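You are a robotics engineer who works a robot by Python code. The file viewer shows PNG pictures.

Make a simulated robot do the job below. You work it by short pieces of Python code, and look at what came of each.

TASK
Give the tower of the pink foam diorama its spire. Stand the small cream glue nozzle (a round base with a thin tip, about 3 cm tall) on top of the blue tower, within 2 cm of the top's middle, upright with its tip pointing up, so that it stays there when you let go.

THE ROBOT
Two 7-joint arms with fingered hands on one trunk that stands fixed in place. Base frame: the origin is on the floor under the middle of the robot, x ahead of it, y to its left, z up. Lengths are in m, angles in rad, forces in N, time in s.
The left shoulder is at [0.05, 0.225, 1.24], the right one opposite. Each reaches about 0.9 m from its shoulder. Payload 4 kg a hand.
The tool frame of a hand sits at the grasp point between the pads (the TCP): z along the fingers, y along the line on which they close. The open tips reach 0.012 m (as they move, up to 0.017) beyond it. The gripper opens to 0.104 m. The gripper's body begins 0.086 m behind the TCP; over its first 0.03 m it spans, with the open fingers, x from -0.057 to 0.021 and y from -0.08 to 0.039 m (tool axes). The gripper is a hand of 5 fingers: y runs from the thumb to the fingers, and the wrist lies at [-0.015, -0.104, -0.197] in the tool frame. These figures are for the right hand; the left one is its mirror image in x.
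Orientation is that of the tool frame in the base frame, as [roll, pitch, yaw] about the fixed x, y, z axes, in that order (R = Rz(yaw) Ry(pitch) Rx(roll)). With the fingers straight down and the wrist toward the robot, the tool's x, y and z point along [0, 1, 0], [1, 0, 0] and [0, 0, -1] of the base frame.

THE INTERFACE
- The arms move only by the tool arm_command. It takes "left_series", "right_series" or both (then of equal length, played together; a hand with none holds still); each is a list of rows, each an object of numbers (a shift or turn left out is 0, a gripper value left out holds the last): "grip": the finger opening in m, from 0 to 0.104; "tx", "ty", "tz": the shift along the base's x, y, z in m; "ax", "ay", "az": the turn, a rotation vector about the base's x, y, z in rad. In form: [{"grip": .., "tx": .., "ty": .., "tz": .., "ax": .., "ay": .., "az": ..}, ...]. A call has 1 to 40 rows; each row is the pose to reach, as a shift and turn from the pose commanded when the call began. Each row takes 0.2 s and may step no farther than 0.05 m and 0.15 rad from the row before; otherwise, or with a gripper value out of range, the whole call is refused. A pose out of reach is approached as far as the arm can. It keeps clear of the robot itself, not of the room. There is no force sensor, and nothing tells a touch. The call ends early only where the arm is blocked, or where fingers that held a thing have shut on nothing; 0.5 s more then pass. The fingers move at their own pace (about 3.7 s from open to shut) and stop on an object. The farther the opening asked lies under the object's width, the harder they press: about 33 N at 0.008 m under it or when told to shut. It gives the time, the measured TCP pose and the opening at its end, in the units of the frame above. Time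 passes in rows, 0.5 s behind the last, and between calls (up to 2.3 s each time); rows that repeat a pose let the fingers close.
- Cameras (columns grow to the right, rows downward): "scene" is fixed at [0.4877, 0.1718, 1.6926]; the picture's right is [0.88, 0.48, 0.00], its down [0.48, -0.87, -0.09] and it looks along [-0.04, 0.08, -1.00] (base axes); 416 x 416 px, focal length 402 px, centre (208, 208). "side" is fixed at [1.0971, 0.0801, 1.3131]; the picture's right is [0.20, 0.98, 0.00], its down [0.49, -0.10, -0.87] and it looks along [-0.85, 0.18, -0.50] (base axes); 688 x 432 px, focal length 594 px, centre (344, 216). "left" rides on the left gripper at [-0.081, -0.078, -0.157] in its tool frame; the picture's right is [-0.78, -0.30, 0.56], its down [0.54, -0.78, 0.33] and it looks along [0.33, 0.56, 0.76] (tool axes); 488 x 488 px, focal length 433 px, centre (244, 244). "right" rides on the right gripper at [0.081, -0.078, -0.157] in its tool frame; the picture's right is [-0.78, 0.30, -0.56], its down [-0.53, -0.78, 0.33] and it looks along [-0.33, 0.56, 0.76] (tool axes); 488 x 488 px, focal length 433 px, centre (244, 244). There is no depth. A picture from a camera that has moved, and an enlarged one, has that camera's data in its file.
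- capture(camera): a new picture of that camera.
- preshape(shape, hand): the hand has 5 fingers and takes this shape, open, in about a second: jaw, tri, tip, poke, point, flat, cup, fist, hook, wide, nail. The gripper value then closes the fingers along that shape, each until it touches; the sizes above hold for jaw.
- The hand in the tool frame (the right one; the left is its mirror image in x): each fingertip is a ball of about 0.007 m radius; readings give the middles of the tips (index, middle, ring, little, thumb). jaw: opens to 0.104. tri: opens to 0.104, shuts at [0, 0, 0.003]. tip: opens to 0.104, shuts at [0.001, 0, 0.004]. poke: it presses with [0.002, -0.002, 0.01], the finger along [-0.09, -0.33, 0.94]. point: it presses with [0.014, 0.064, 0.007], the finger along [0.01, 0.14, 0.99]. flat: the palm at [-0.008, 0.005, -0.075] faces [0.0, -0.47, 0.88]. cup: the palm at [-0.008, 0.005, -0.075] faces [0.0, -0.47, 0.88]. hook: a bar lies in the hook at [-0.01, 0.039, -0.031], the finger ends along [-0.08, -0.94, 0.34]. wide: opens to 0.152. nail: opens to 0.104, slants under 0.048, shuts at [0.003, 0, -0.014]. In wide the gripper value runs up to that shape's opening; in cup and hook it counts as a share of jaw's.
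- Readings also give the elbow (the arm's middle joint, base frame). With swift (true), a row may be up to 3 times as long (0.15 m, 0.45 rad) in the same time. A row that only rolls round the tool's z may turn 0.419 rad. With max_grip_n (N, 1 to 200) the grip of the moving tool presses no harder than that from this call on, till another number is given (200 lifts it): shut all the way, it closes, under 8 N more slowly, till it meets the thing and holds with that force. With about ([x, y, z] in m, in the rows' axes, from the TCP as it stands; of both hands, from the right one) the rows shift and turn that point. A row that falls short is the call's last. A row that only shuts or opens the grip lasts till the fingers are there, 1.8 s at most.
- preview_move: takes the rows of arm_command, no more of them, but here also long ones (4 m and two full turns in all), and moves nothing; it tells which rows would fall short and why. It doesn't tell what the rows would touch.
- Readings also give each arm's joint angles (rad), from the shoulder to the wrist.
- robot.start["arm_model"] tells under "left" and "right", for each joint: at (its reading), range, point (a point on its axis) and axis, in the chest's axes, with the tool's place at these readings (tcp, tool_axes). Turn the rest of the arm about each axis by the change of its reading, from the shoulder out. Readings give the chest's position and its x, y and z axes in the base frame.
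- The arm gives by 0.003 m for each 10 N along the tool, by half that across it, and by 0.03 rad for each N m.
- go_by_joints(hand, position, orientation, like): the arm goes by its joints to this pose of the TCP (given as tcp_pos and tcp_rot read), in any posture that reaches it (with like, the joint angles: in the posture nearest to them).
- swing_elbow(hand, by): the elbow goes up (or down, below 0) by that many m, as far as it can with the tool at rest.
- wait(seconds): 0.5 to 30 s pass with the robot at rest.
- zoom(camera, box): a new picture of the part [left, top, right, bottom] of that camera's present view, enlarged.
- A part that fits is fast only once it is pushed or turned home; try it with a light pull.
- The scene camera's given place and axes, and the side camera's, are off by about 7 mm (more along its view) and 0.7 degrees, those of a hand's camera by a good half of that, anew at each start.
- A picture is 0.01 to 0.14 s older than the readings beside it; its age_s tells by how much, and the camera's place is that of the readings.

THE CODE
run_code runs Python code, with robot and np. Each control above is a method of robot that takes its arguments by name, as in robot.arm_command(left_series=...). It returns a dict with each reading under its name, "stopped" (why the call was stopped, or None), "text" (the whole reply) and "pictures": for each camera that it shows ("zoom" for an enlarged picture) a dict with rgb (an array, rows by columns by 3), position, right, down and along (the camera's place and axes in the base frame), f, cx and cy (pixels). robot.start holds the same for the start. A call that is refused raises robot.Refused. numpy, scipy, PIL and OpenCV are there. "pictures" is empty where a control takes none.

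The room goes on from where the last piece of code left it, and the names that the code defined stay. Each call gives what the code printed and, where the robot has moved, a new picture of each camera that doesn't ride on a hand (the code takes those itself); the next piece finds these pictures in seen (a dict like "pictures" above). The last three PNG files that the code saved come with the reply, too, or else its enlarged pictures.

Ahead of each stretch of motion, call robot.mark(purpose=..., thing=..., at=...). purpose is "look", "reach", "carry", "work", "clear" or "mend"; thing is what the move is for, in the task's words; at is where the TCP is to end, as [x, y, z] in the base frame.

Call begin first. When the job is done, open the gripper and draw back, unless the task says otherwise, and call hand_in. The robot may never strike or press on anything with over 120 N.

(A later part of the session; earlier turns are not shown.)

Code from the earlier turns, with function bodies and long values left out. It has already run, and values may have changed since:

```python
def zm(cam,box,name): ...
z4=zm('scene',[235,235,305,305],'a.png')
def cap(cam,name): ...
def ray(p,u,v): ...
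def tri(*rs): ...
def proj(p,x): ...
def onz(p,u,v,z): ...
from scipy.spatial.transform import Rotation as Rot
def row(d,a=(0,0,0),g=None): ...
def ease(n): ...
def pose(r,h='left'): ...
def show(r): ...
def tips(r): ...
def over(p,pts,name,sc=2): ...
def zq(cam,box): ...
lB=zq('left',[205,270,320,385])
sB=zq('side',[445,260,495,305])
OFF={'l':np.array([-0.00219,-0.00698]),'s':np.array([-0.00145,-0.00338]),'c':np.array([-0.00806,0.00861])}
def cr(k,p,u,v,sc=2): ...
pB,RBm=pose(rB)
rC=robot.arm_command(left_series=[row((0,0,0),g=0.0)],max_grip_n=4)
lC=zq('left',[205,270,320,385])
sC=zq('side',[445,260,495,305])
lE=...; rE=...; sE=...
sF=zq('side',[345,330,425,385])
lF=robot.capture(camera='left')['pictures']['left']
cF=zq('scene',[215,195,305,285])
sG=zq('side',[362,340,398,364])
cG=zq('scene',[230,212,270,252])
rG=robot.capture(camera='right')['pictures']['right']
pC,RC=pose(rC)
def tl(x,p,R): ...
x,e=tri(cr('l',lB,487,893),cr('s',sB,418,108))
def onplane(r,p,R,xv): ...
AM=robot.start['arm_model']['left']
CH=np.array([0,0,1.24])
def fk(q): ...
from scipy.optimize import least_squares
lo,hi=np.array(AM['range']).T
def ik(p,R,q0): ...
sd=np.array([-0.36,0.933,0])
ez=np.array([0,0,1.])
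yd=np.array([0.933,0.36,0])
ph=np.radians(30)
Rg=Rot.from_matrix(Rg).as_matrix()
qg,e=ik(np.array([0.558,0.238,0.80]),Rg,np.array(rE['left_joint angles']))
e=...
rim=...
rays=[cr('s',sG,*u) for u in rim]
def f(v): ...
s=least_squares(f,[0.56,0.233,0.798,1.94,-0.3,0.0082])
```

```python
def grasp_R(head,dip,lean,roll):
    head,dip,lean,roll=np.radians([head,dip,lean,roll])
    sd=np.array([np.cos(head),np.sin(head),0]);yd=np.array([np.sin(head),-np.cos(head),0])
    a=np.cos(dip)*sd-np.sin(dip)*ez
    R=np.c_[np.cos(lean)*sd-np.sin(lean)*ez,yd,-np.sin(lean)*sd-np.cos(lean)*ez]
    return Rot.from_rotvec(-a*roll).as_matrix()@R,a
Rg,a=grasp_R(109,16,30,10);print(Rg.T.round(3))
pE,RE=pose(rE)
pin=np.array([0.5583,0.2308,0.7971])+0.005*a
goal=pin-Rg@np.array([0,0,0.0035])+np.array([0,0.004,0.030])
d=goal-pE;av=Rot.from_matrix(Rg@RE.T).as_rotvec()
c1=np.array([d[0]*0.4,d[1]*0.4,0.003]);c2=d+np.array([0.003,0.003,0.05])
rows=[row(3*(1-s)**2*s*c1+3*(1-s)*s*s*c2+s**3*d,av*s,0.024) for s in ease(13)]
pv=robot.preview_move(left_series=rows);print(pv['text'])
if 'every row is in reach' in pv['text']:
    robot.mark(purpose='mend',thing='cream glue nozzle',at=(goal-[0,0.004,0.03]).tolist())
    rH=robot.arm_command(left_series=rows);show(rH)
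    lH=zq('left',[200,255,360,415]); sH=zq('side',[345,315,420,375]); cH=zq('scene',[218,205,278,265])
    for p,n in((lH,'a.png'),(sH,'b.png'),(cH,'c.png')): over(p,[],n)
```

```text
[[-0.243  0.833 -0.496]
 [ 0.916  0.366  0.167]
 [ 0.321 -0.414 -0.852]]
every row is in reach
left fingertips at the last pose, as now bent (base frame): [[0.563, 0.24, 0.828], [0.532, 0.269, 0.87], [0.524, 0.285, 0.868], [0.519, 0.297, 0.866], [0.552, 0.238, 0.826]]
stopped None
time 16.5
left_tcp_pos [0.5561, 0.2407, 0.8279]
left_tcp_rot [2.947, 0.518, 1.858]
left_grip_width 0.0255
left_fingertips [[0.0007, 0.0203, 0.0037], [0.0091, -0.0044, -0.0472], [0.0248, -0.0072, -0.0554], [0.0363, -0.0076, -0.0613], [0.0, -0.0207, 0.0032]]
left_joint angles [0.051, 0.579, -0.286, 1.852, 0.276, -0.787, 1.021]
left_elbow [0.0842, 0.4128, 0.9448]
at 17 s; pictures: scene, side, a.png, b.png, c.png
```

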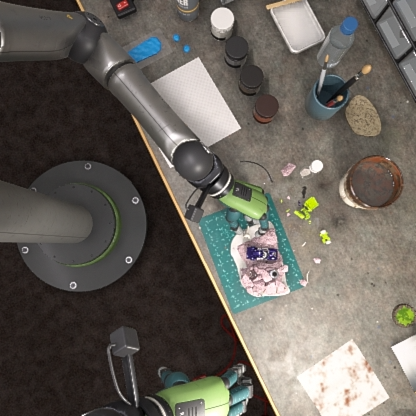

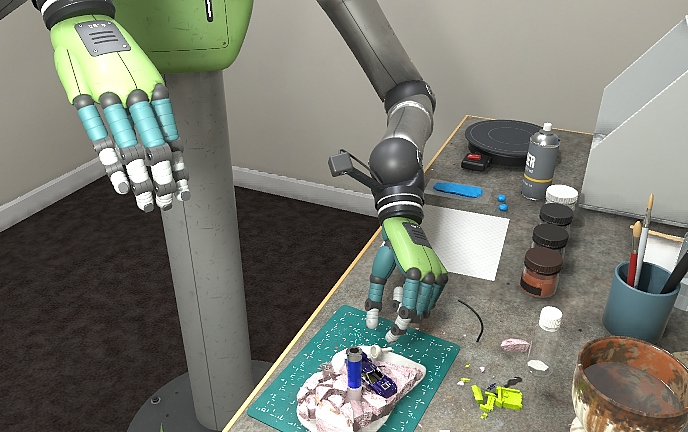

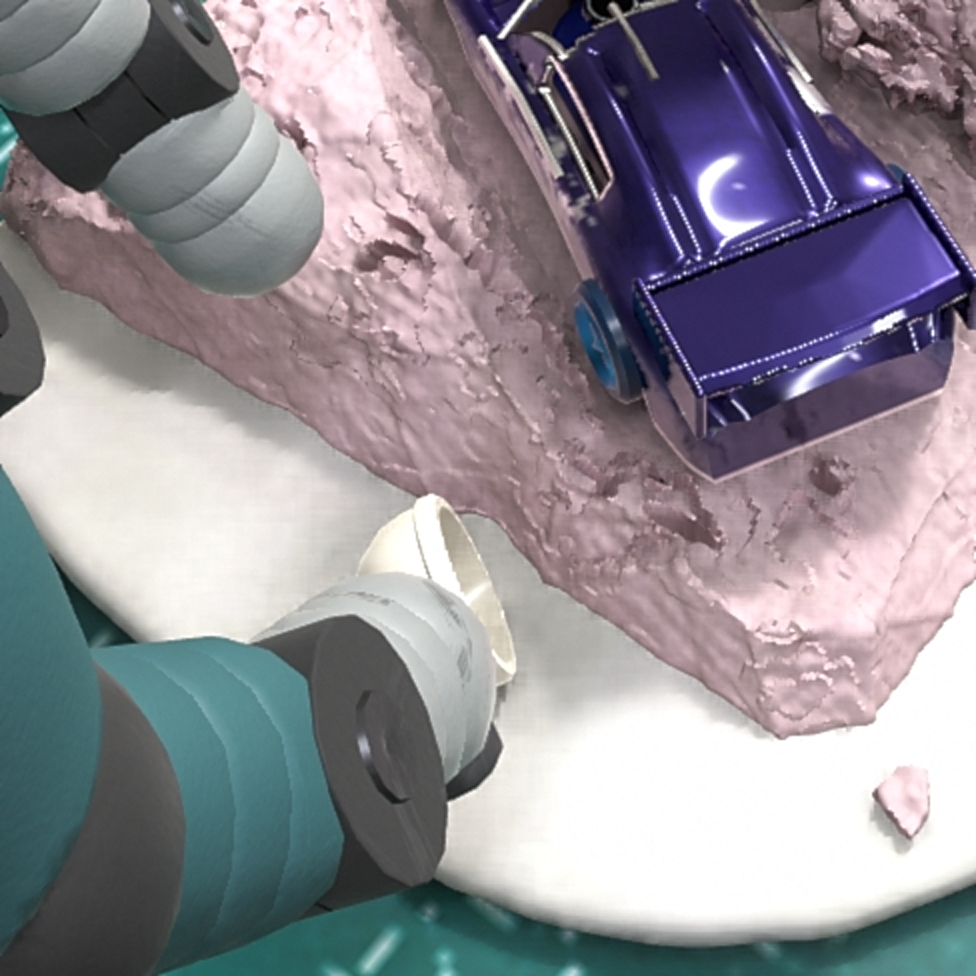

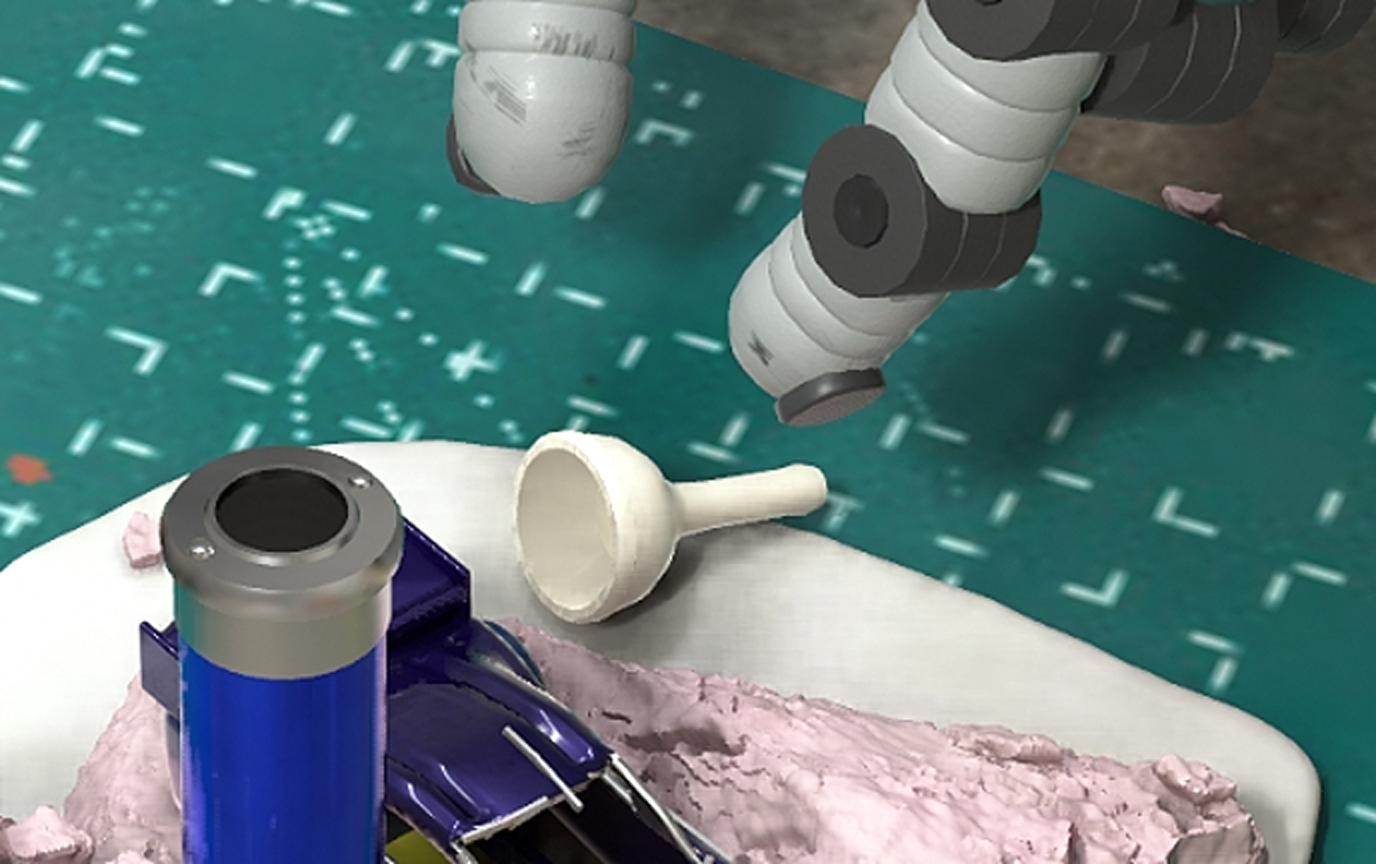

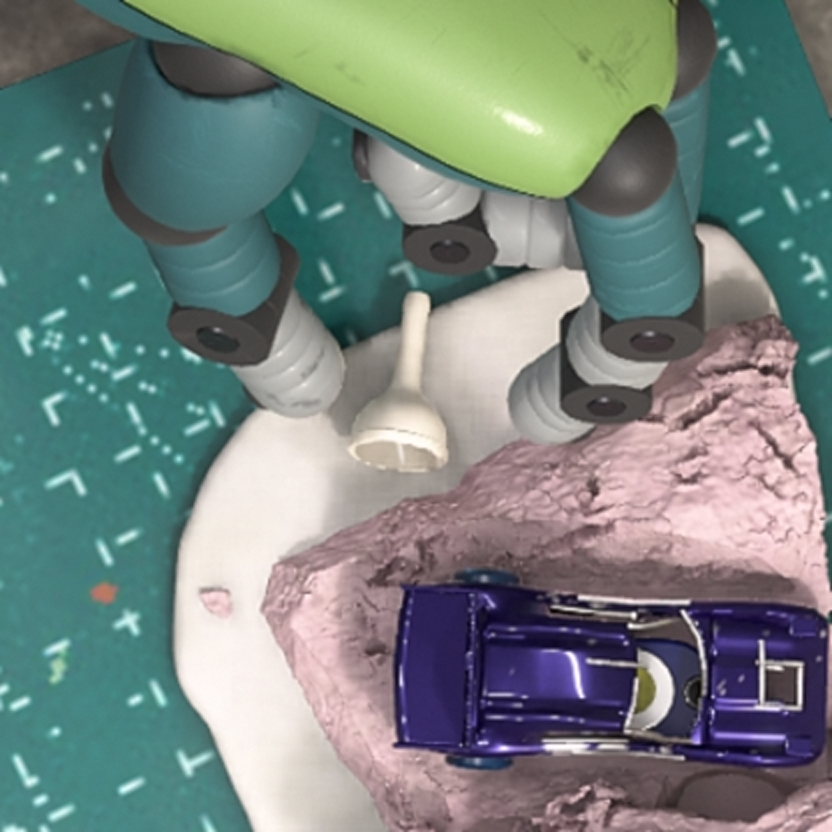

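```python
pH,RH=pose(rH);iH,tH=tips(rH);print(iH,tH)
obs={'l':(lH,(233,204),(388,680)),'s':(sH,(812,322),(543,114)),'c':(cH,(553,400),(298,370))}
for k,(p,i,t) in obs.items():
    print(k,((np.array(i)/2-proj(p,iH))/p['f']).round(5),((np.array(t)/2-proj(p,tH))/p['f']).round(5),OFF[k])
F={'i':((233,204),(812,322),(553,400)),'t':((388,680),(543,114),(298,370)),'base':((472,588),(566,529),(398,452)),'spoil':((636,281),(468,571),(474,586)),'spoil2':((908,175),(143,624),(467,748)),'crumb':((903,800),(143,535),(215,601)),'hole':((385,255),(680,718),(593,492))}
for n,(l,s_,c) in F.items(): print(n,tri(cr('l',lH,*l),cr('s',sH,*s_),cr('c',cH,*c)),tri(cr('l',lH,*l),cr('s',sH,*s_)),tri(cr('l',lH,*l),cr('c',cH,*c)))
lH2=zq('left',[230,295,320,385]);cH2=zq('scene',[236,222,266,252])
over(lH2,[],'a.png');over(cH2,[],'b.png')
```

```text
[0.57567354 0.24726798 0.82780986] [0.53821776 0.23173062 0.82169469]
l [-0.00227  0.0016 ] [-0.01088 -0.00345] [-0.00219 -0.00698]
s [-0.00208 -0.00814] [ 0.00053 -0.00814] [-0.00145 -0.00338]
c [-0.00749  0.00468] [-0.0059   0.00433] [-0.00806  0.00861]
i (array([0.5733, 0.2482, 0.8293]), [0.0016, 0.001, 0.0023]) (array([0.5725, 0.2472, 0.8293]), [0.0005, 0.0005]) (array([0.575 , 0.2492, 0.8254]), [0.0016, 0.0016])
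t (array([0.5369, 0.2341, 0.8244]), [0.0013, 0.0007, 0.0019]) (array([0.5362, 0.2333, 0.8243]), [0.0004, 0.0004]) (array([0.5384, 0.2348, 0.8197]), [0.0013, 0.0013])
base (array([0.5589, 0.2318, 0.7967]), [0.0014, 0.001, 0.0024]) (array([0.5582, 0.2307, 0.7967]), [0.0002, 0.0002]) (array([0.5602, 0.2326, 0.7928]), [0.0017, 0.0017])
spoil (array([0.5781, 0.2181, 0.8121]), [0.0013, 0.0011, 0.0023]) (array([0.5774, 0.217 , 0.812 ]), [0.0001, 0.0001]) (array([0.5792, 0.2187, 0.8095]), [0.0017, 0.0017])
spoil2 (array([0.5862, 0.1935, 0.8173]), [0.0026, 0.0059, 0.005]) (array([0.5835, 0.1918, 0.8168]), [0.0036, 0.0036]) (array([0.5901, 0.1961, 0.8094]), [0.0014, 0.0014])
crumb (array([0.5451, 0.1975, 0.7901]), [0.0006, 0.0013, 0.0018]) (array([0.5445, 0.1968, 0.79  ]), [0.0005, 0.0005]) (array([0.5458, 0.1981, 0.7878]), [0.001, 0.001])
hole (array([0.588 , 0.2385, 0.8015]), [0.0007, 0.0053, 0.0049]) (array([0.5868, 0.2362, 0.8015]), [0.0028, 0.0028]) (array([0.5903, 0.2415, 0.7973]), [0.0019, 0.0019])
at 17 s; pictures: a.png, b.png
```

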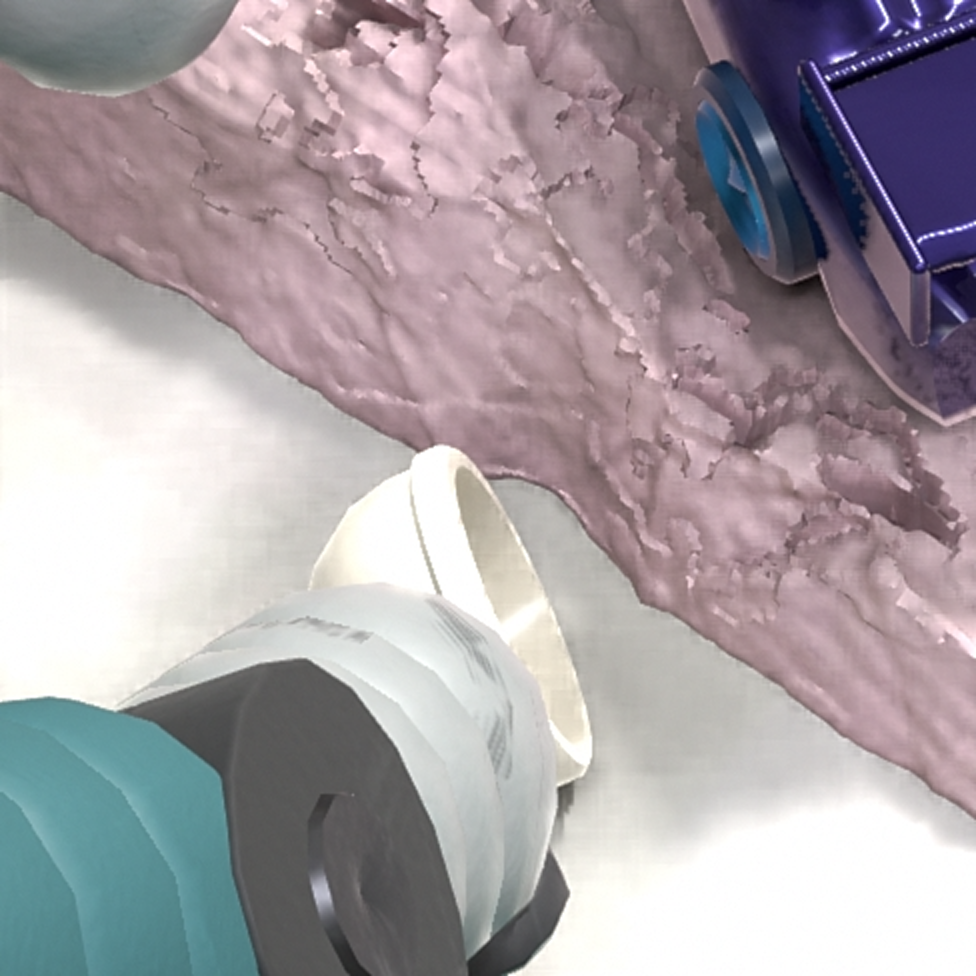

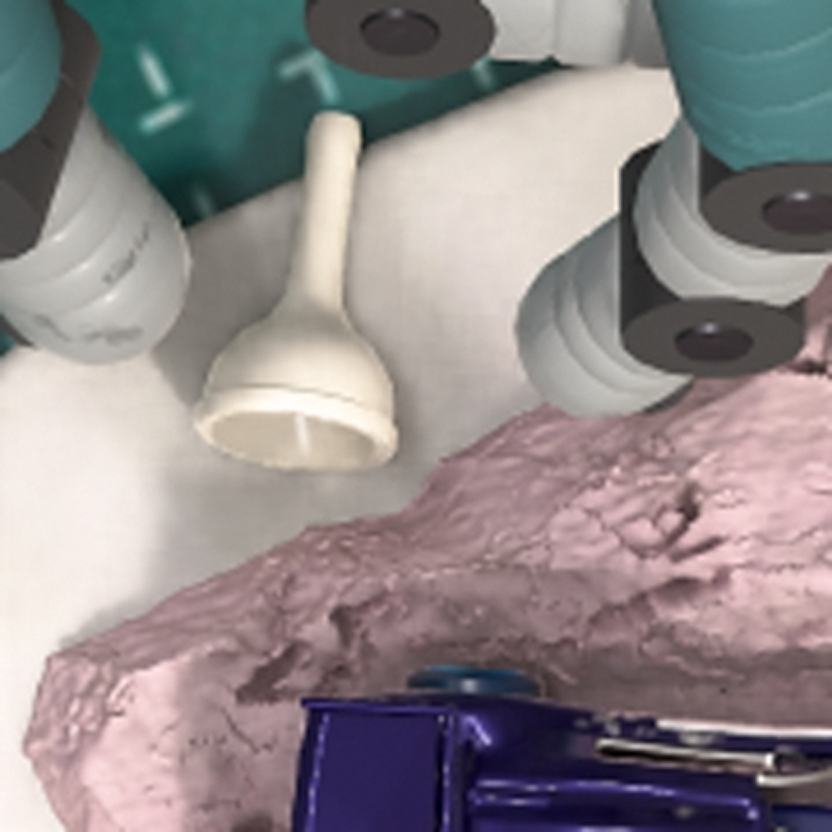

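```python
d=np.array([0.0022,-0.0053,-0.0287+0.004]);av=np.array([0,0,np.radians(4)])
robot.mark(purpose='mend',thing='cream glue nozzle',at=(pH+d-[0,0,0.004]).tolist())
rows=[]
for s in ease(8):
    h=min(1,s*1.6);rows.append(row((d[0]*h,d[1]*h,d[2]*s),av*h,0.020))
rI=robot.arm_command(left_series=rows,max_grip_n=3);show(rI)
def trio(lb=[200,270,315,385],sb=[355,332,405,372],cb=[234,222,266,254]):
    ps=zq('left',lb),zq('side',sb),zq('scene',cb)
    for p,n in zip(ps,'abc'): over(p,[],n+'.png')
    return ps
lI,sI,cI=trio()
```

```text
stopped None
time 18.4
left_tcp_pos [0.5581, 0.2352, 0.8045]
left_tcp_rot [2.944, 0.52, 1.921]
left_grip_width 0.0216
left_fingertips [[0.0, 0.0176, 0.0045], [0.0091, -0.0044, -0.0472], [0.0248, -0.0072, -0.0554], [0.0363, -0.0076, -0.0613], [0.0002, -0.0173, 0.0026]]
left_joint angles [0.03, 0.487, -0.272, 1.803, 0.147, -0.773, 1.065]
left_elbow [0.0782, 0.3851, 0.9254]
at 18 s; pictures: scene, side, a.png, b.png, c.png
```

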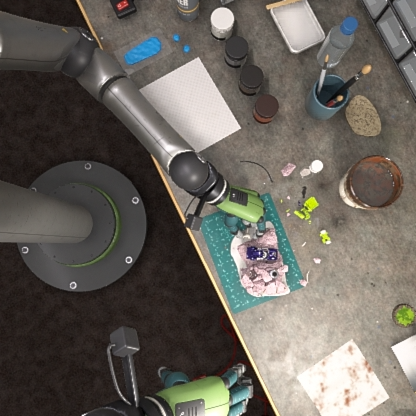

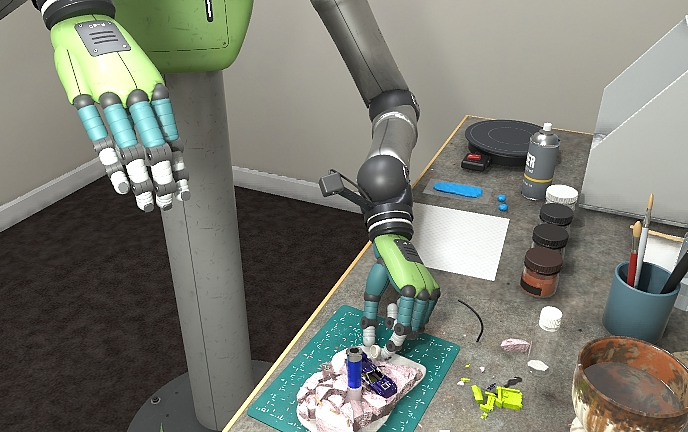

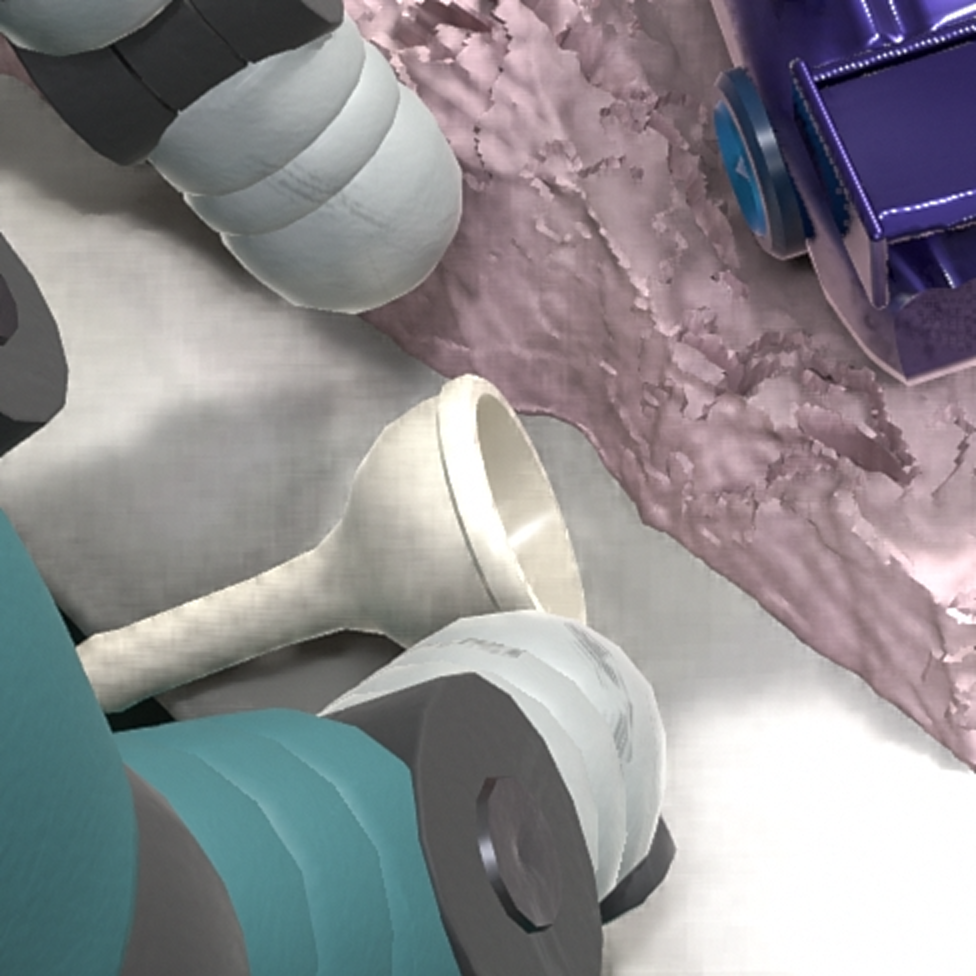

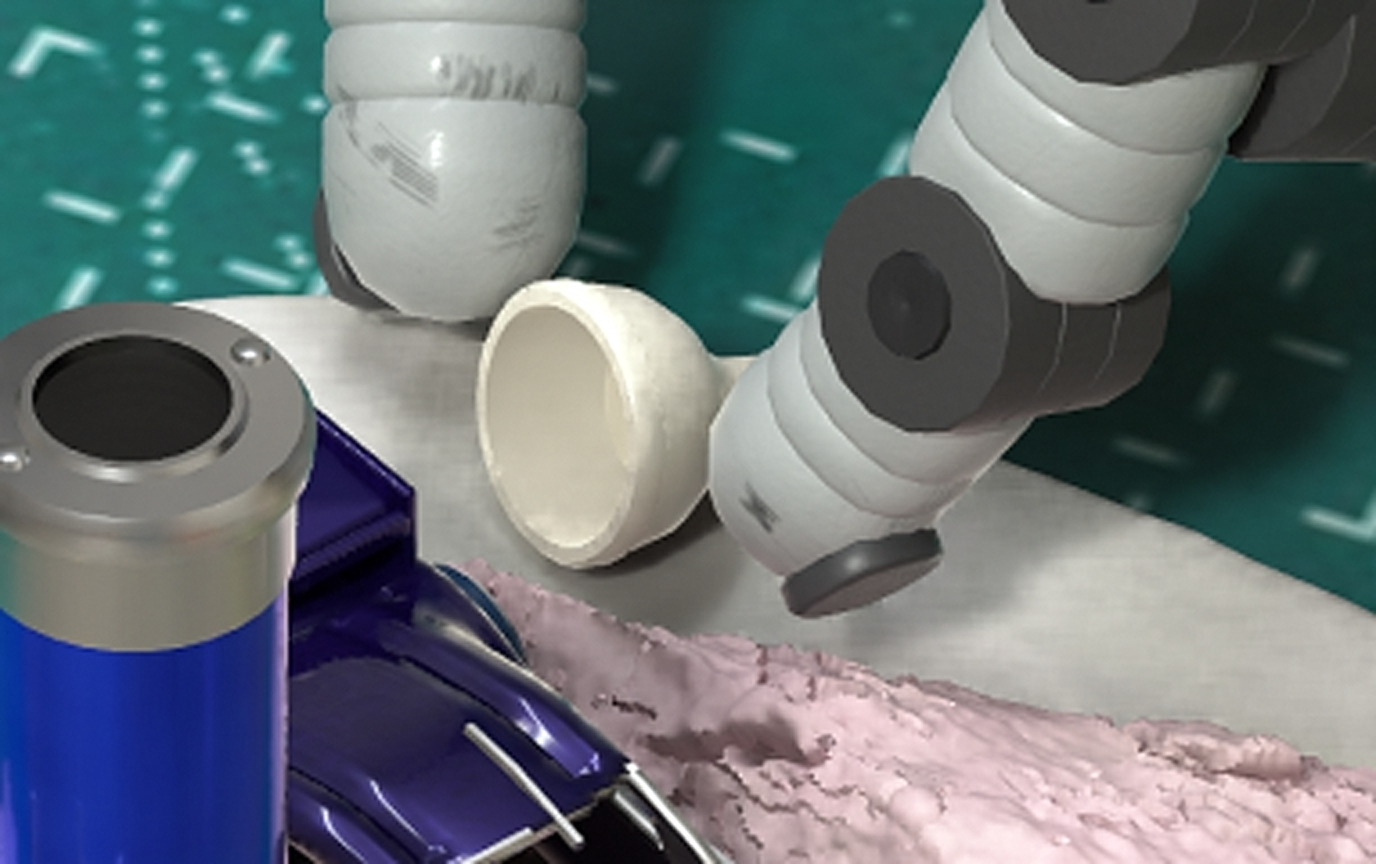

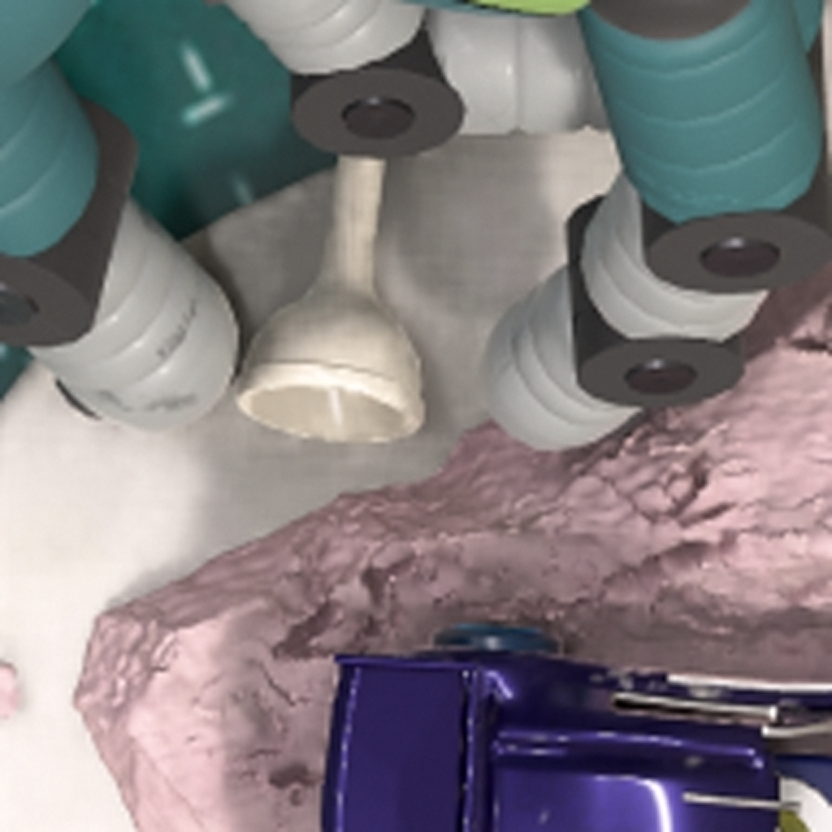

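```python
F={'i':((335,186),(832,468),(562,373)),'t':((515,762),(455,192),(153,347)),'base':((523,528),(556,424),(331,408))}
X={};Y={}
for n,(l,s_,c) in F.items():
    X[n],e=tri(cr('l',lI,*l),cr('s',sI,*s_),cr('c',cI,*c));Y[n]=tri(cr('l',lI,*l),cr('s',sI,*s_))[0];print(n,X[n],e,Y[n])
_,a=grasp_R(111,16,0,0);lat=np.array([np.sin(np.radians(111)),-np.cos(np.radians(111)),0]);upv=np.cross(lat,a)
N=np.array([lat,a,upv])
for Z in (X,Y):
    print([ (N@(Z[k]-Z['base'])*1000).round(1) for k in 'it'],[round((Z[k][2]-Z['base'][2]+0.008)*1000,1) for k in 'it'])
```

```text
i [0.5739 0.2433 0.8044] [0.0017, 0.001, 0.0023] [0.5729 0.2423 0.8045]
t [0.5428 0.2291 0.8005] [0.0015, 0.0008, 0.0021] [0.5419 0.2282 0.8005]
base [0.5586 0.2316 0.7961] [0.0018, 0.0011, 0.0027] [0.5575 0.2305 0.7961]
[array([18.5,  2.9,  9.5]), array([-15.6,   2. ,   5.1])] [np.float64(16.3), np.float64(12.4)]
[array([18.6,  3. ,  9.6]), array([-15.4,   2.1,   5.2])] [np.float64(16.4), np.float64(12.4)]
at 18 s; pictures: none, as the robot has not moved
```

```python
d=np.array([0,0,-0.0050])-0.0013*lat+0.0003*a
rJ=robot.arm_command(left_series=[row(d*s) for s in ease(3)]);show(rJ)
lJ,sJ,cJ=trio()
```

```text
stopped None
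time 19.5
left_tcp_pos [0.5568, 0.2352, 0.8025]
left_tcp_rot [2.946, 0.522, 1.926]
left_grip_width 0.0206
left_fingertips [[0.0, 0.0176, 0.0045], [0.0091, -0.0044, -0.0472], [0.0248, -0.0072, -0.0554], [0.0363, -0.0076, -0.0613], [-0.0005, -0.0167, 0.0033]]
left_joint angles [0.024, 0.485, -0.272, 1.801, 0.145, -0.766, 1.065]
left_elbow [0.0766, 0.3829, 0.9286]
at 19 s; pictures: scene, side, a.png, b.png, c.png
```

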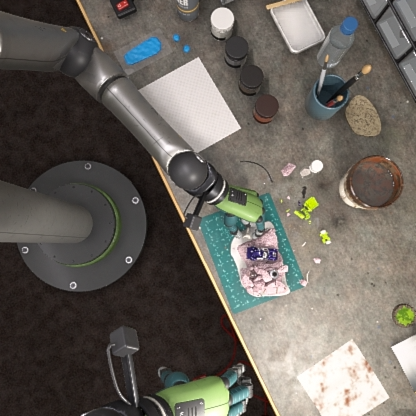

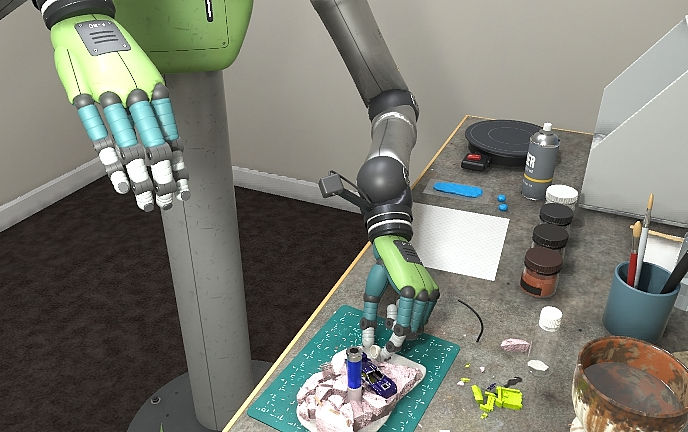

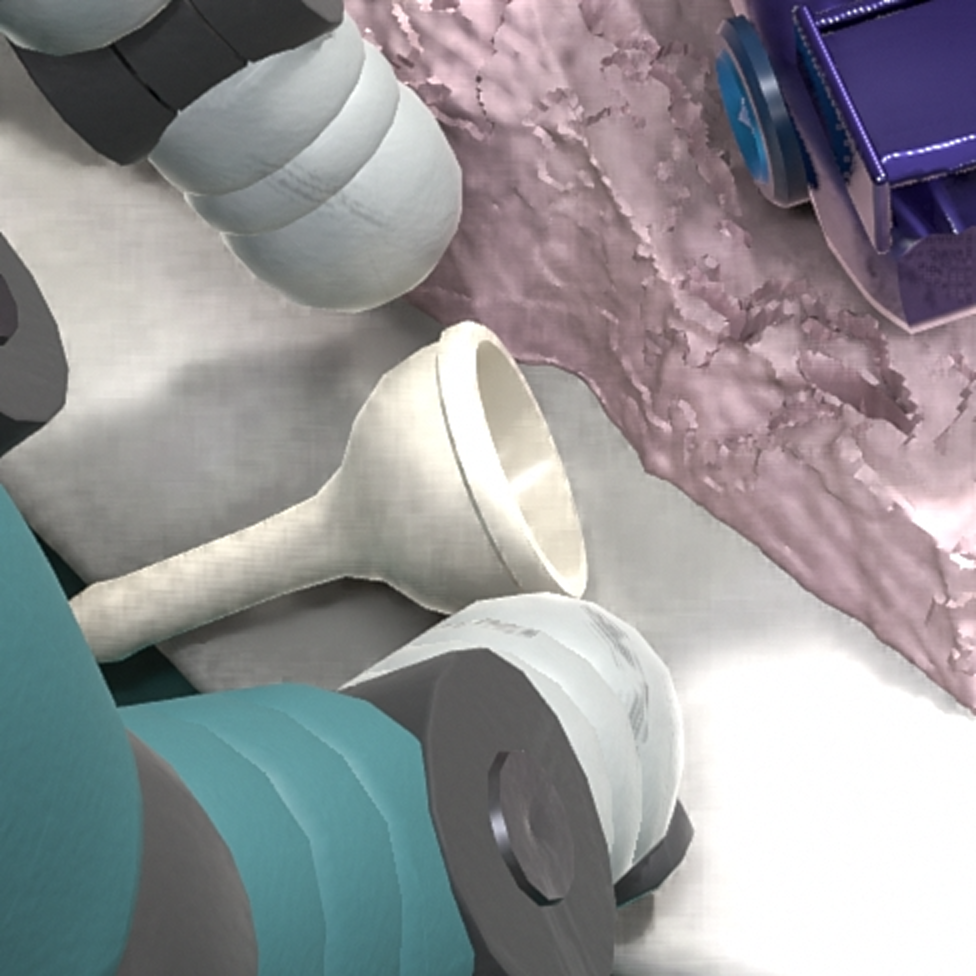

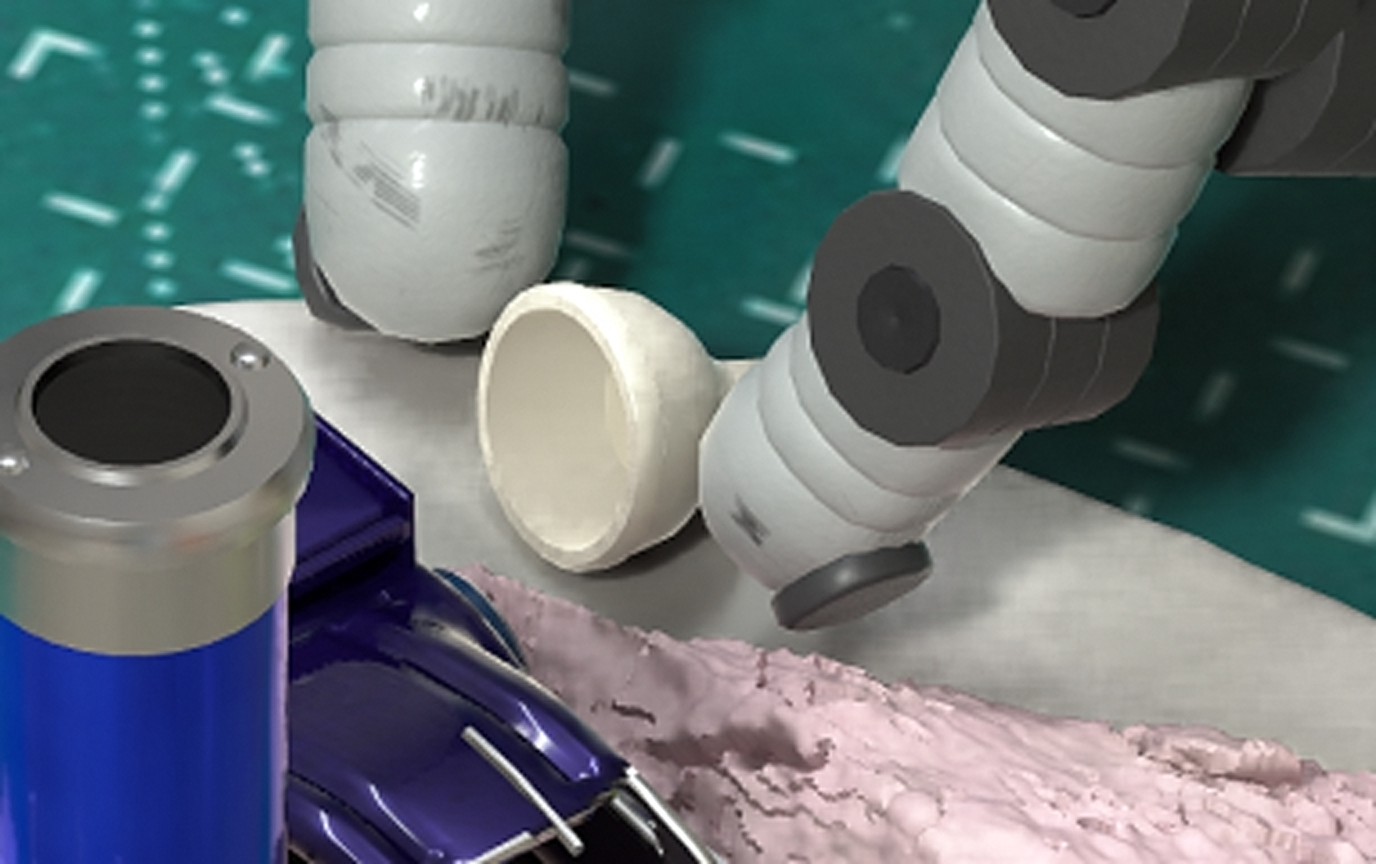

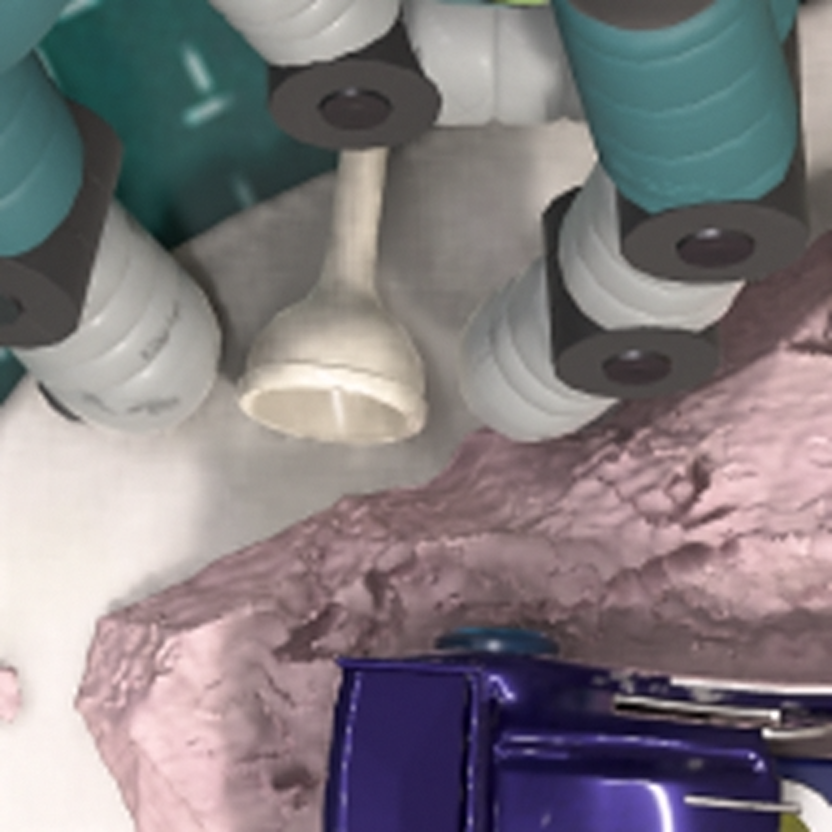

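```python
def rel(ps,F):
    X={}
    for n,(l,s_,c) in F.items():
        X[n],e=tri(cr('l',ps[0],*l),cr('s',ps[1],*s_),cr('c',ps[2],*c));print(n,X[n],e)
    print([ (N@(X[k]-X['base'])*1000).round(1) for k in 'it'],[round(float(X[k][2]-X['base'][2]+0.008)*1000,1) for k in 'it'])
    return X
X=rel((lJ,sJ,cJ),{'i':((335,185),(822,481),(538,362)),'t':((534,746),(437,213),(135,350)),'base':((524,473),(557,428),(334,410))})
```

```text
i [0.5724 0.2429 0.8024] [0.0023, 0.0007, 0.0025]
t [0.5421 0.2278 0.7987] [0.0021, 0.0005, 0.0022]
base [0.5592 0.2311 0.7965] [0.0024, 0.0009, 0.0029]
[array([16.6,  4.4,  7.4]), array([-17.1,   2.3,   3. ])] [13.9, 10.2]
at 19 s; pictures: none, as the robot has not moved
```

```python
sd=np.array([np.cos(np.radians(111)),np.sin(np.radians(111)),0])
d=np.array([0,0,0.0002])-0.0016*lat+0.0003*sd;av=-sd*np.radians(3)
rK=robot.arm_command(left_series=[row(d*s+np.array([0,0,0.0015])*np.sin(np.pi*s),av*s) for s in ease(4)]);show(rK)
lK,sK,cK=trio()
```

```text
stopped None
time 20.8
left_tcp_pos [0.5556, 0.2348, 0.8025]
left_tcp_rot [2.89, 0.525, 1.895]
left_grip_width 0.0222
left_fingertips [[0.0, 0.0176, 0.0045], [0.0091, -0.0044, -0.0472], [0.0248, -0.0072, -0.0554], [0.0363, -0.0076, -0.0613], [-0.0005, -0.0167, 0.0033]]
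left_joint angles [-0.005, 0.468, -0.258, 1.806, 0.091, -0.714, 1.07]
left_elbow [0.0678, 0.3772, 0.927]
at 21 s; pictures: scene, side, a.png, b.png, c.png
```

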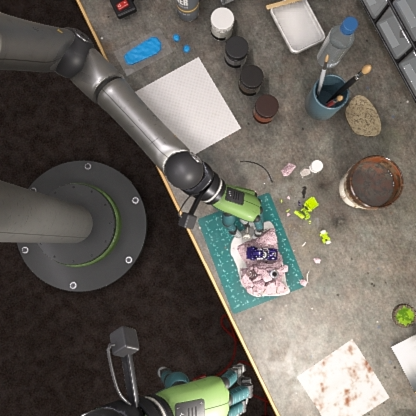

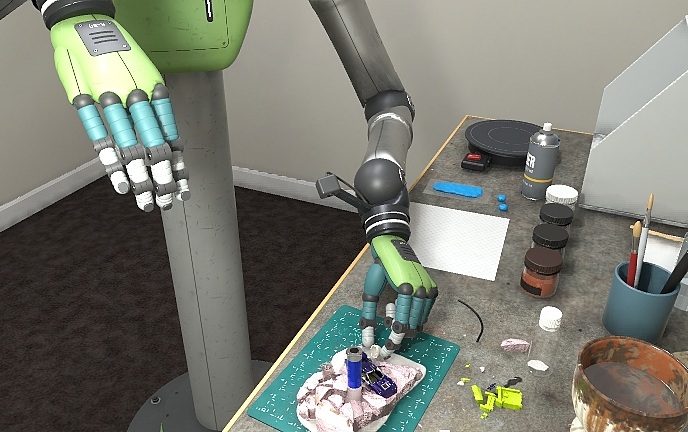

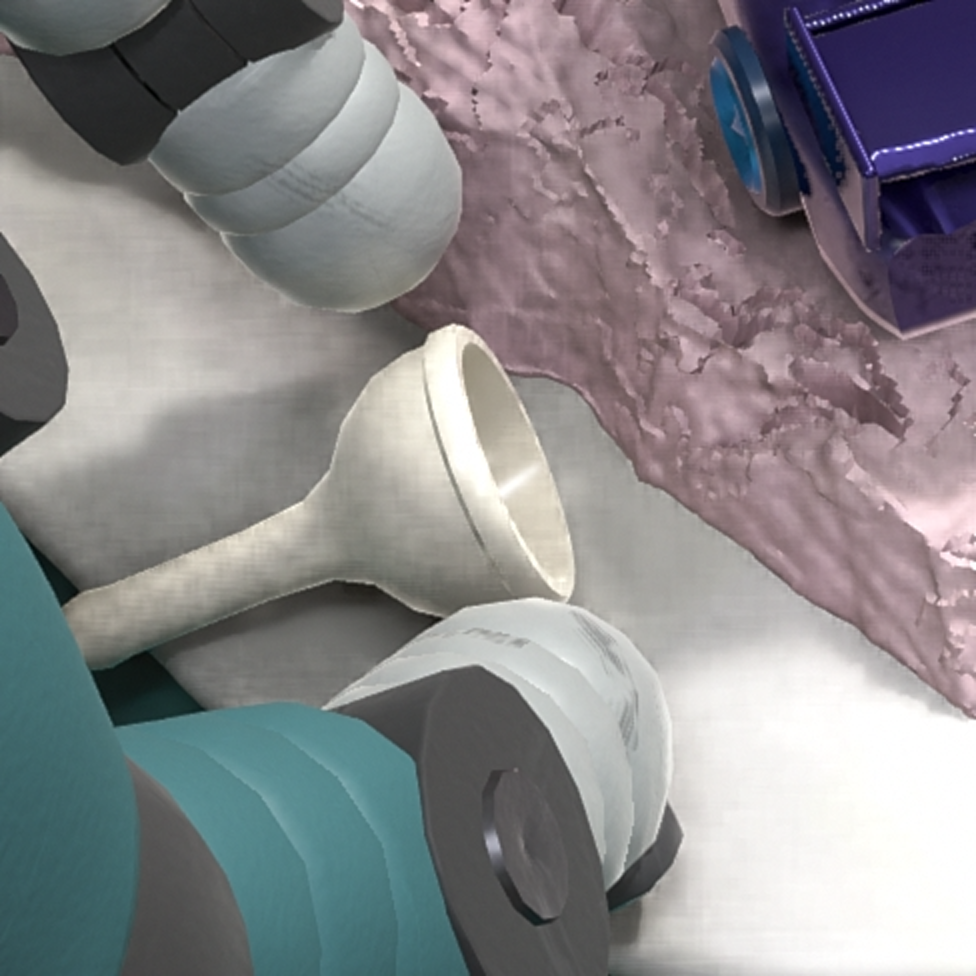

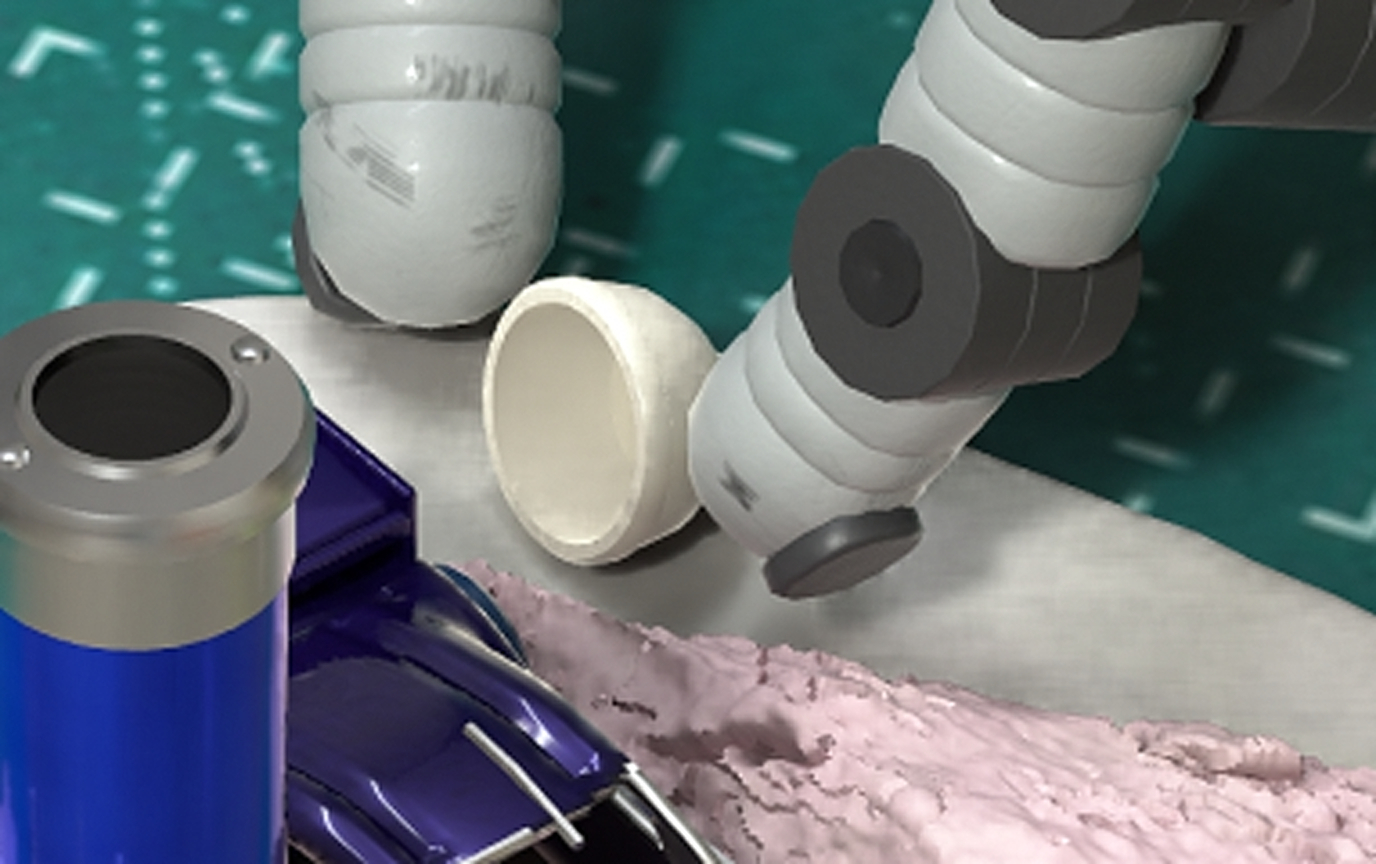

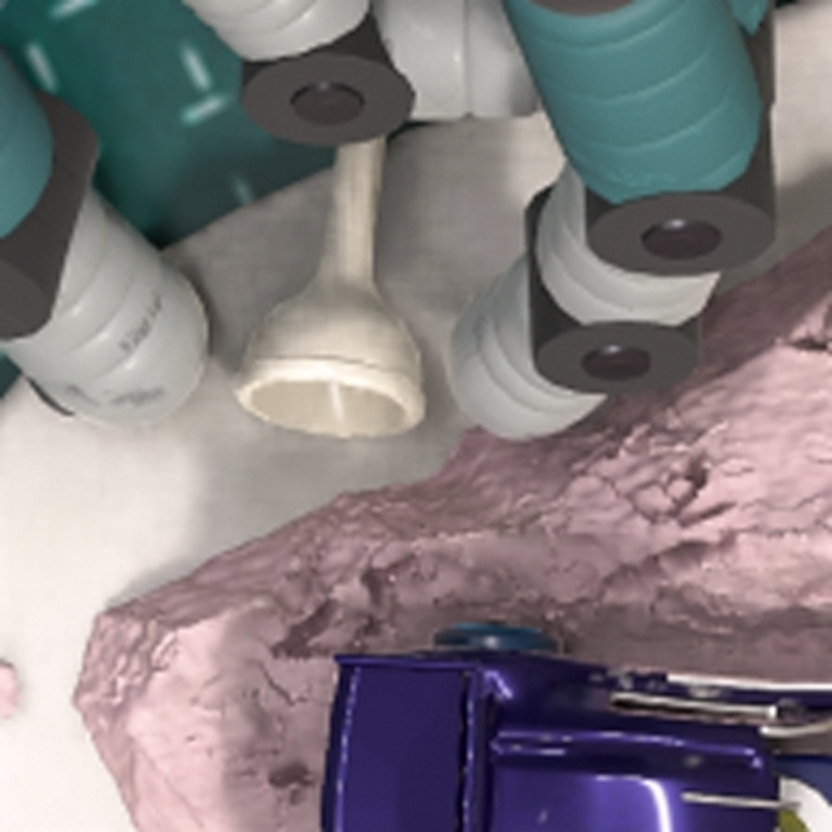

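```python
X=rel((lK,sK,cK),{'i':((335,185),(812,450),(525,360)),'t':((522,751),(431,198),(122,338)),'base':((511,476),(564,421),(331,404))})
print(robot.preview_move(left_series=[row((0,0,0))])['text']);print(tips(rK))
p1=zq('side',[360,336,380,351]);over(p1,[],'a.png')
print('thumb nail',tri(cr('l',lK,680,840),cr('s',sK,315,310)))
```

```text
i [0.5713 0.2428 0.8039] [0.0017, 0.0007, 0.0021]
t [0.5407 0.2283 0.7987] [0.0015, 0.0008, 0.0021]
base [0.5587 0.2319 0.7965] [0.0018, 0.001, 0.0025]
[array([15.7,  3.4,  8.7]), array([-18.1,   2.4,   3. ])] [15.4, 10.2]
every row is in reach
left fingertips at the last pose, as now bent (base frame): [[0.572, 0.241, 0.8], [0.53, 0.259, 0.834], [0.52, 0.273, 0.832], [0.513, 0.285, 0.831], [0.541, 0.226, 0.795]]
(array([0.5728161 , 0.2405979 , 0.80252002]), array([0.54235901, 0.22600554, 0.79638743]))
thumb nail (array([0.5404, 0.2202, 0.7914]), [0.0006, 0.0006])
at 21 s; pictures: scene, side, a.png
```

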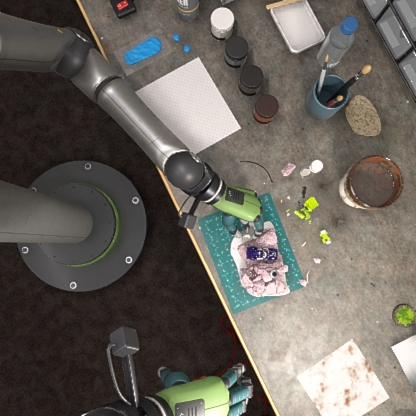

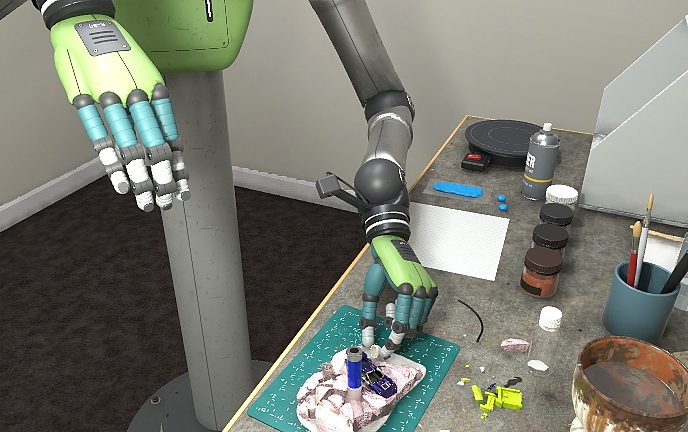

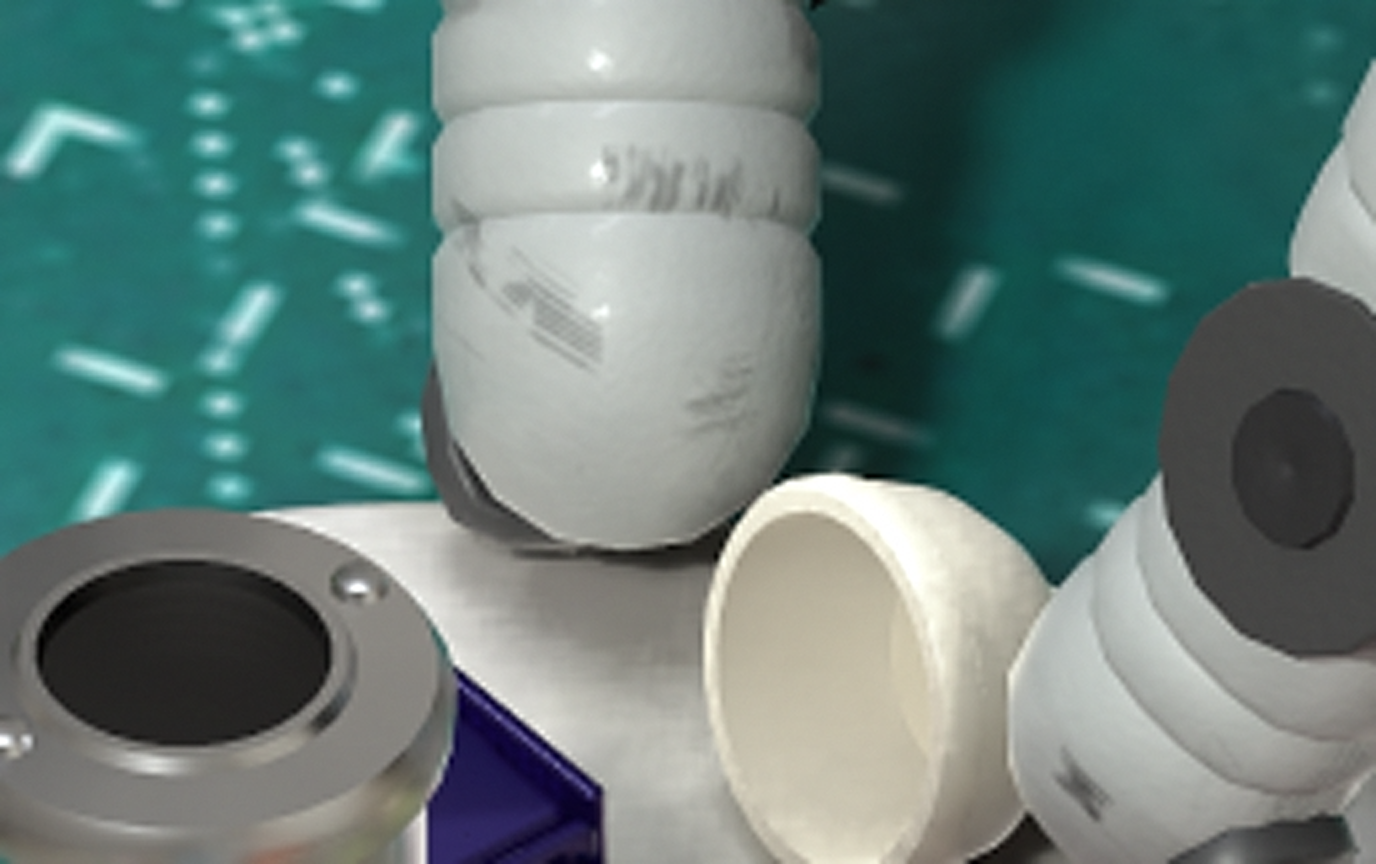

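```python
d=np.array([0,0,-0.0004])+0.0018*lat+0.0002*sd;av=sd*np.radians(7.5)
rL=robot.arm_command(left_series=[row(d*s+np.array([0,0,0.0012])*np.sin(np.pi*s),av*s) for s in ease(5)]);show(rL)
lL,sL,cL=trio()
```

```text
stopped None
time 22.5
left_tcp_pos [0.5575, 0.2372, 0.8011]
left_tcp_rot [3.04, 0.52, 1.968]
left_grip_width 0.0216
left_fingertips [[0.0, 0.0176, 0.0045], [0.0091, -0.0044, -0.0472], [0.0248, -0.0072, -0.0554], [0.0363, -0.0076, -0.0613], [0.0008, -0.0192, 0.0025]]
left_joint angles [0.066, 0.51, -0.284, 1.787, 0.243, -0.841, 1.049]
left_elbow [0.09, 0.3897, 0.9328]
at 22 s; pictures: scene, side, a.png, b.png, c.png
```

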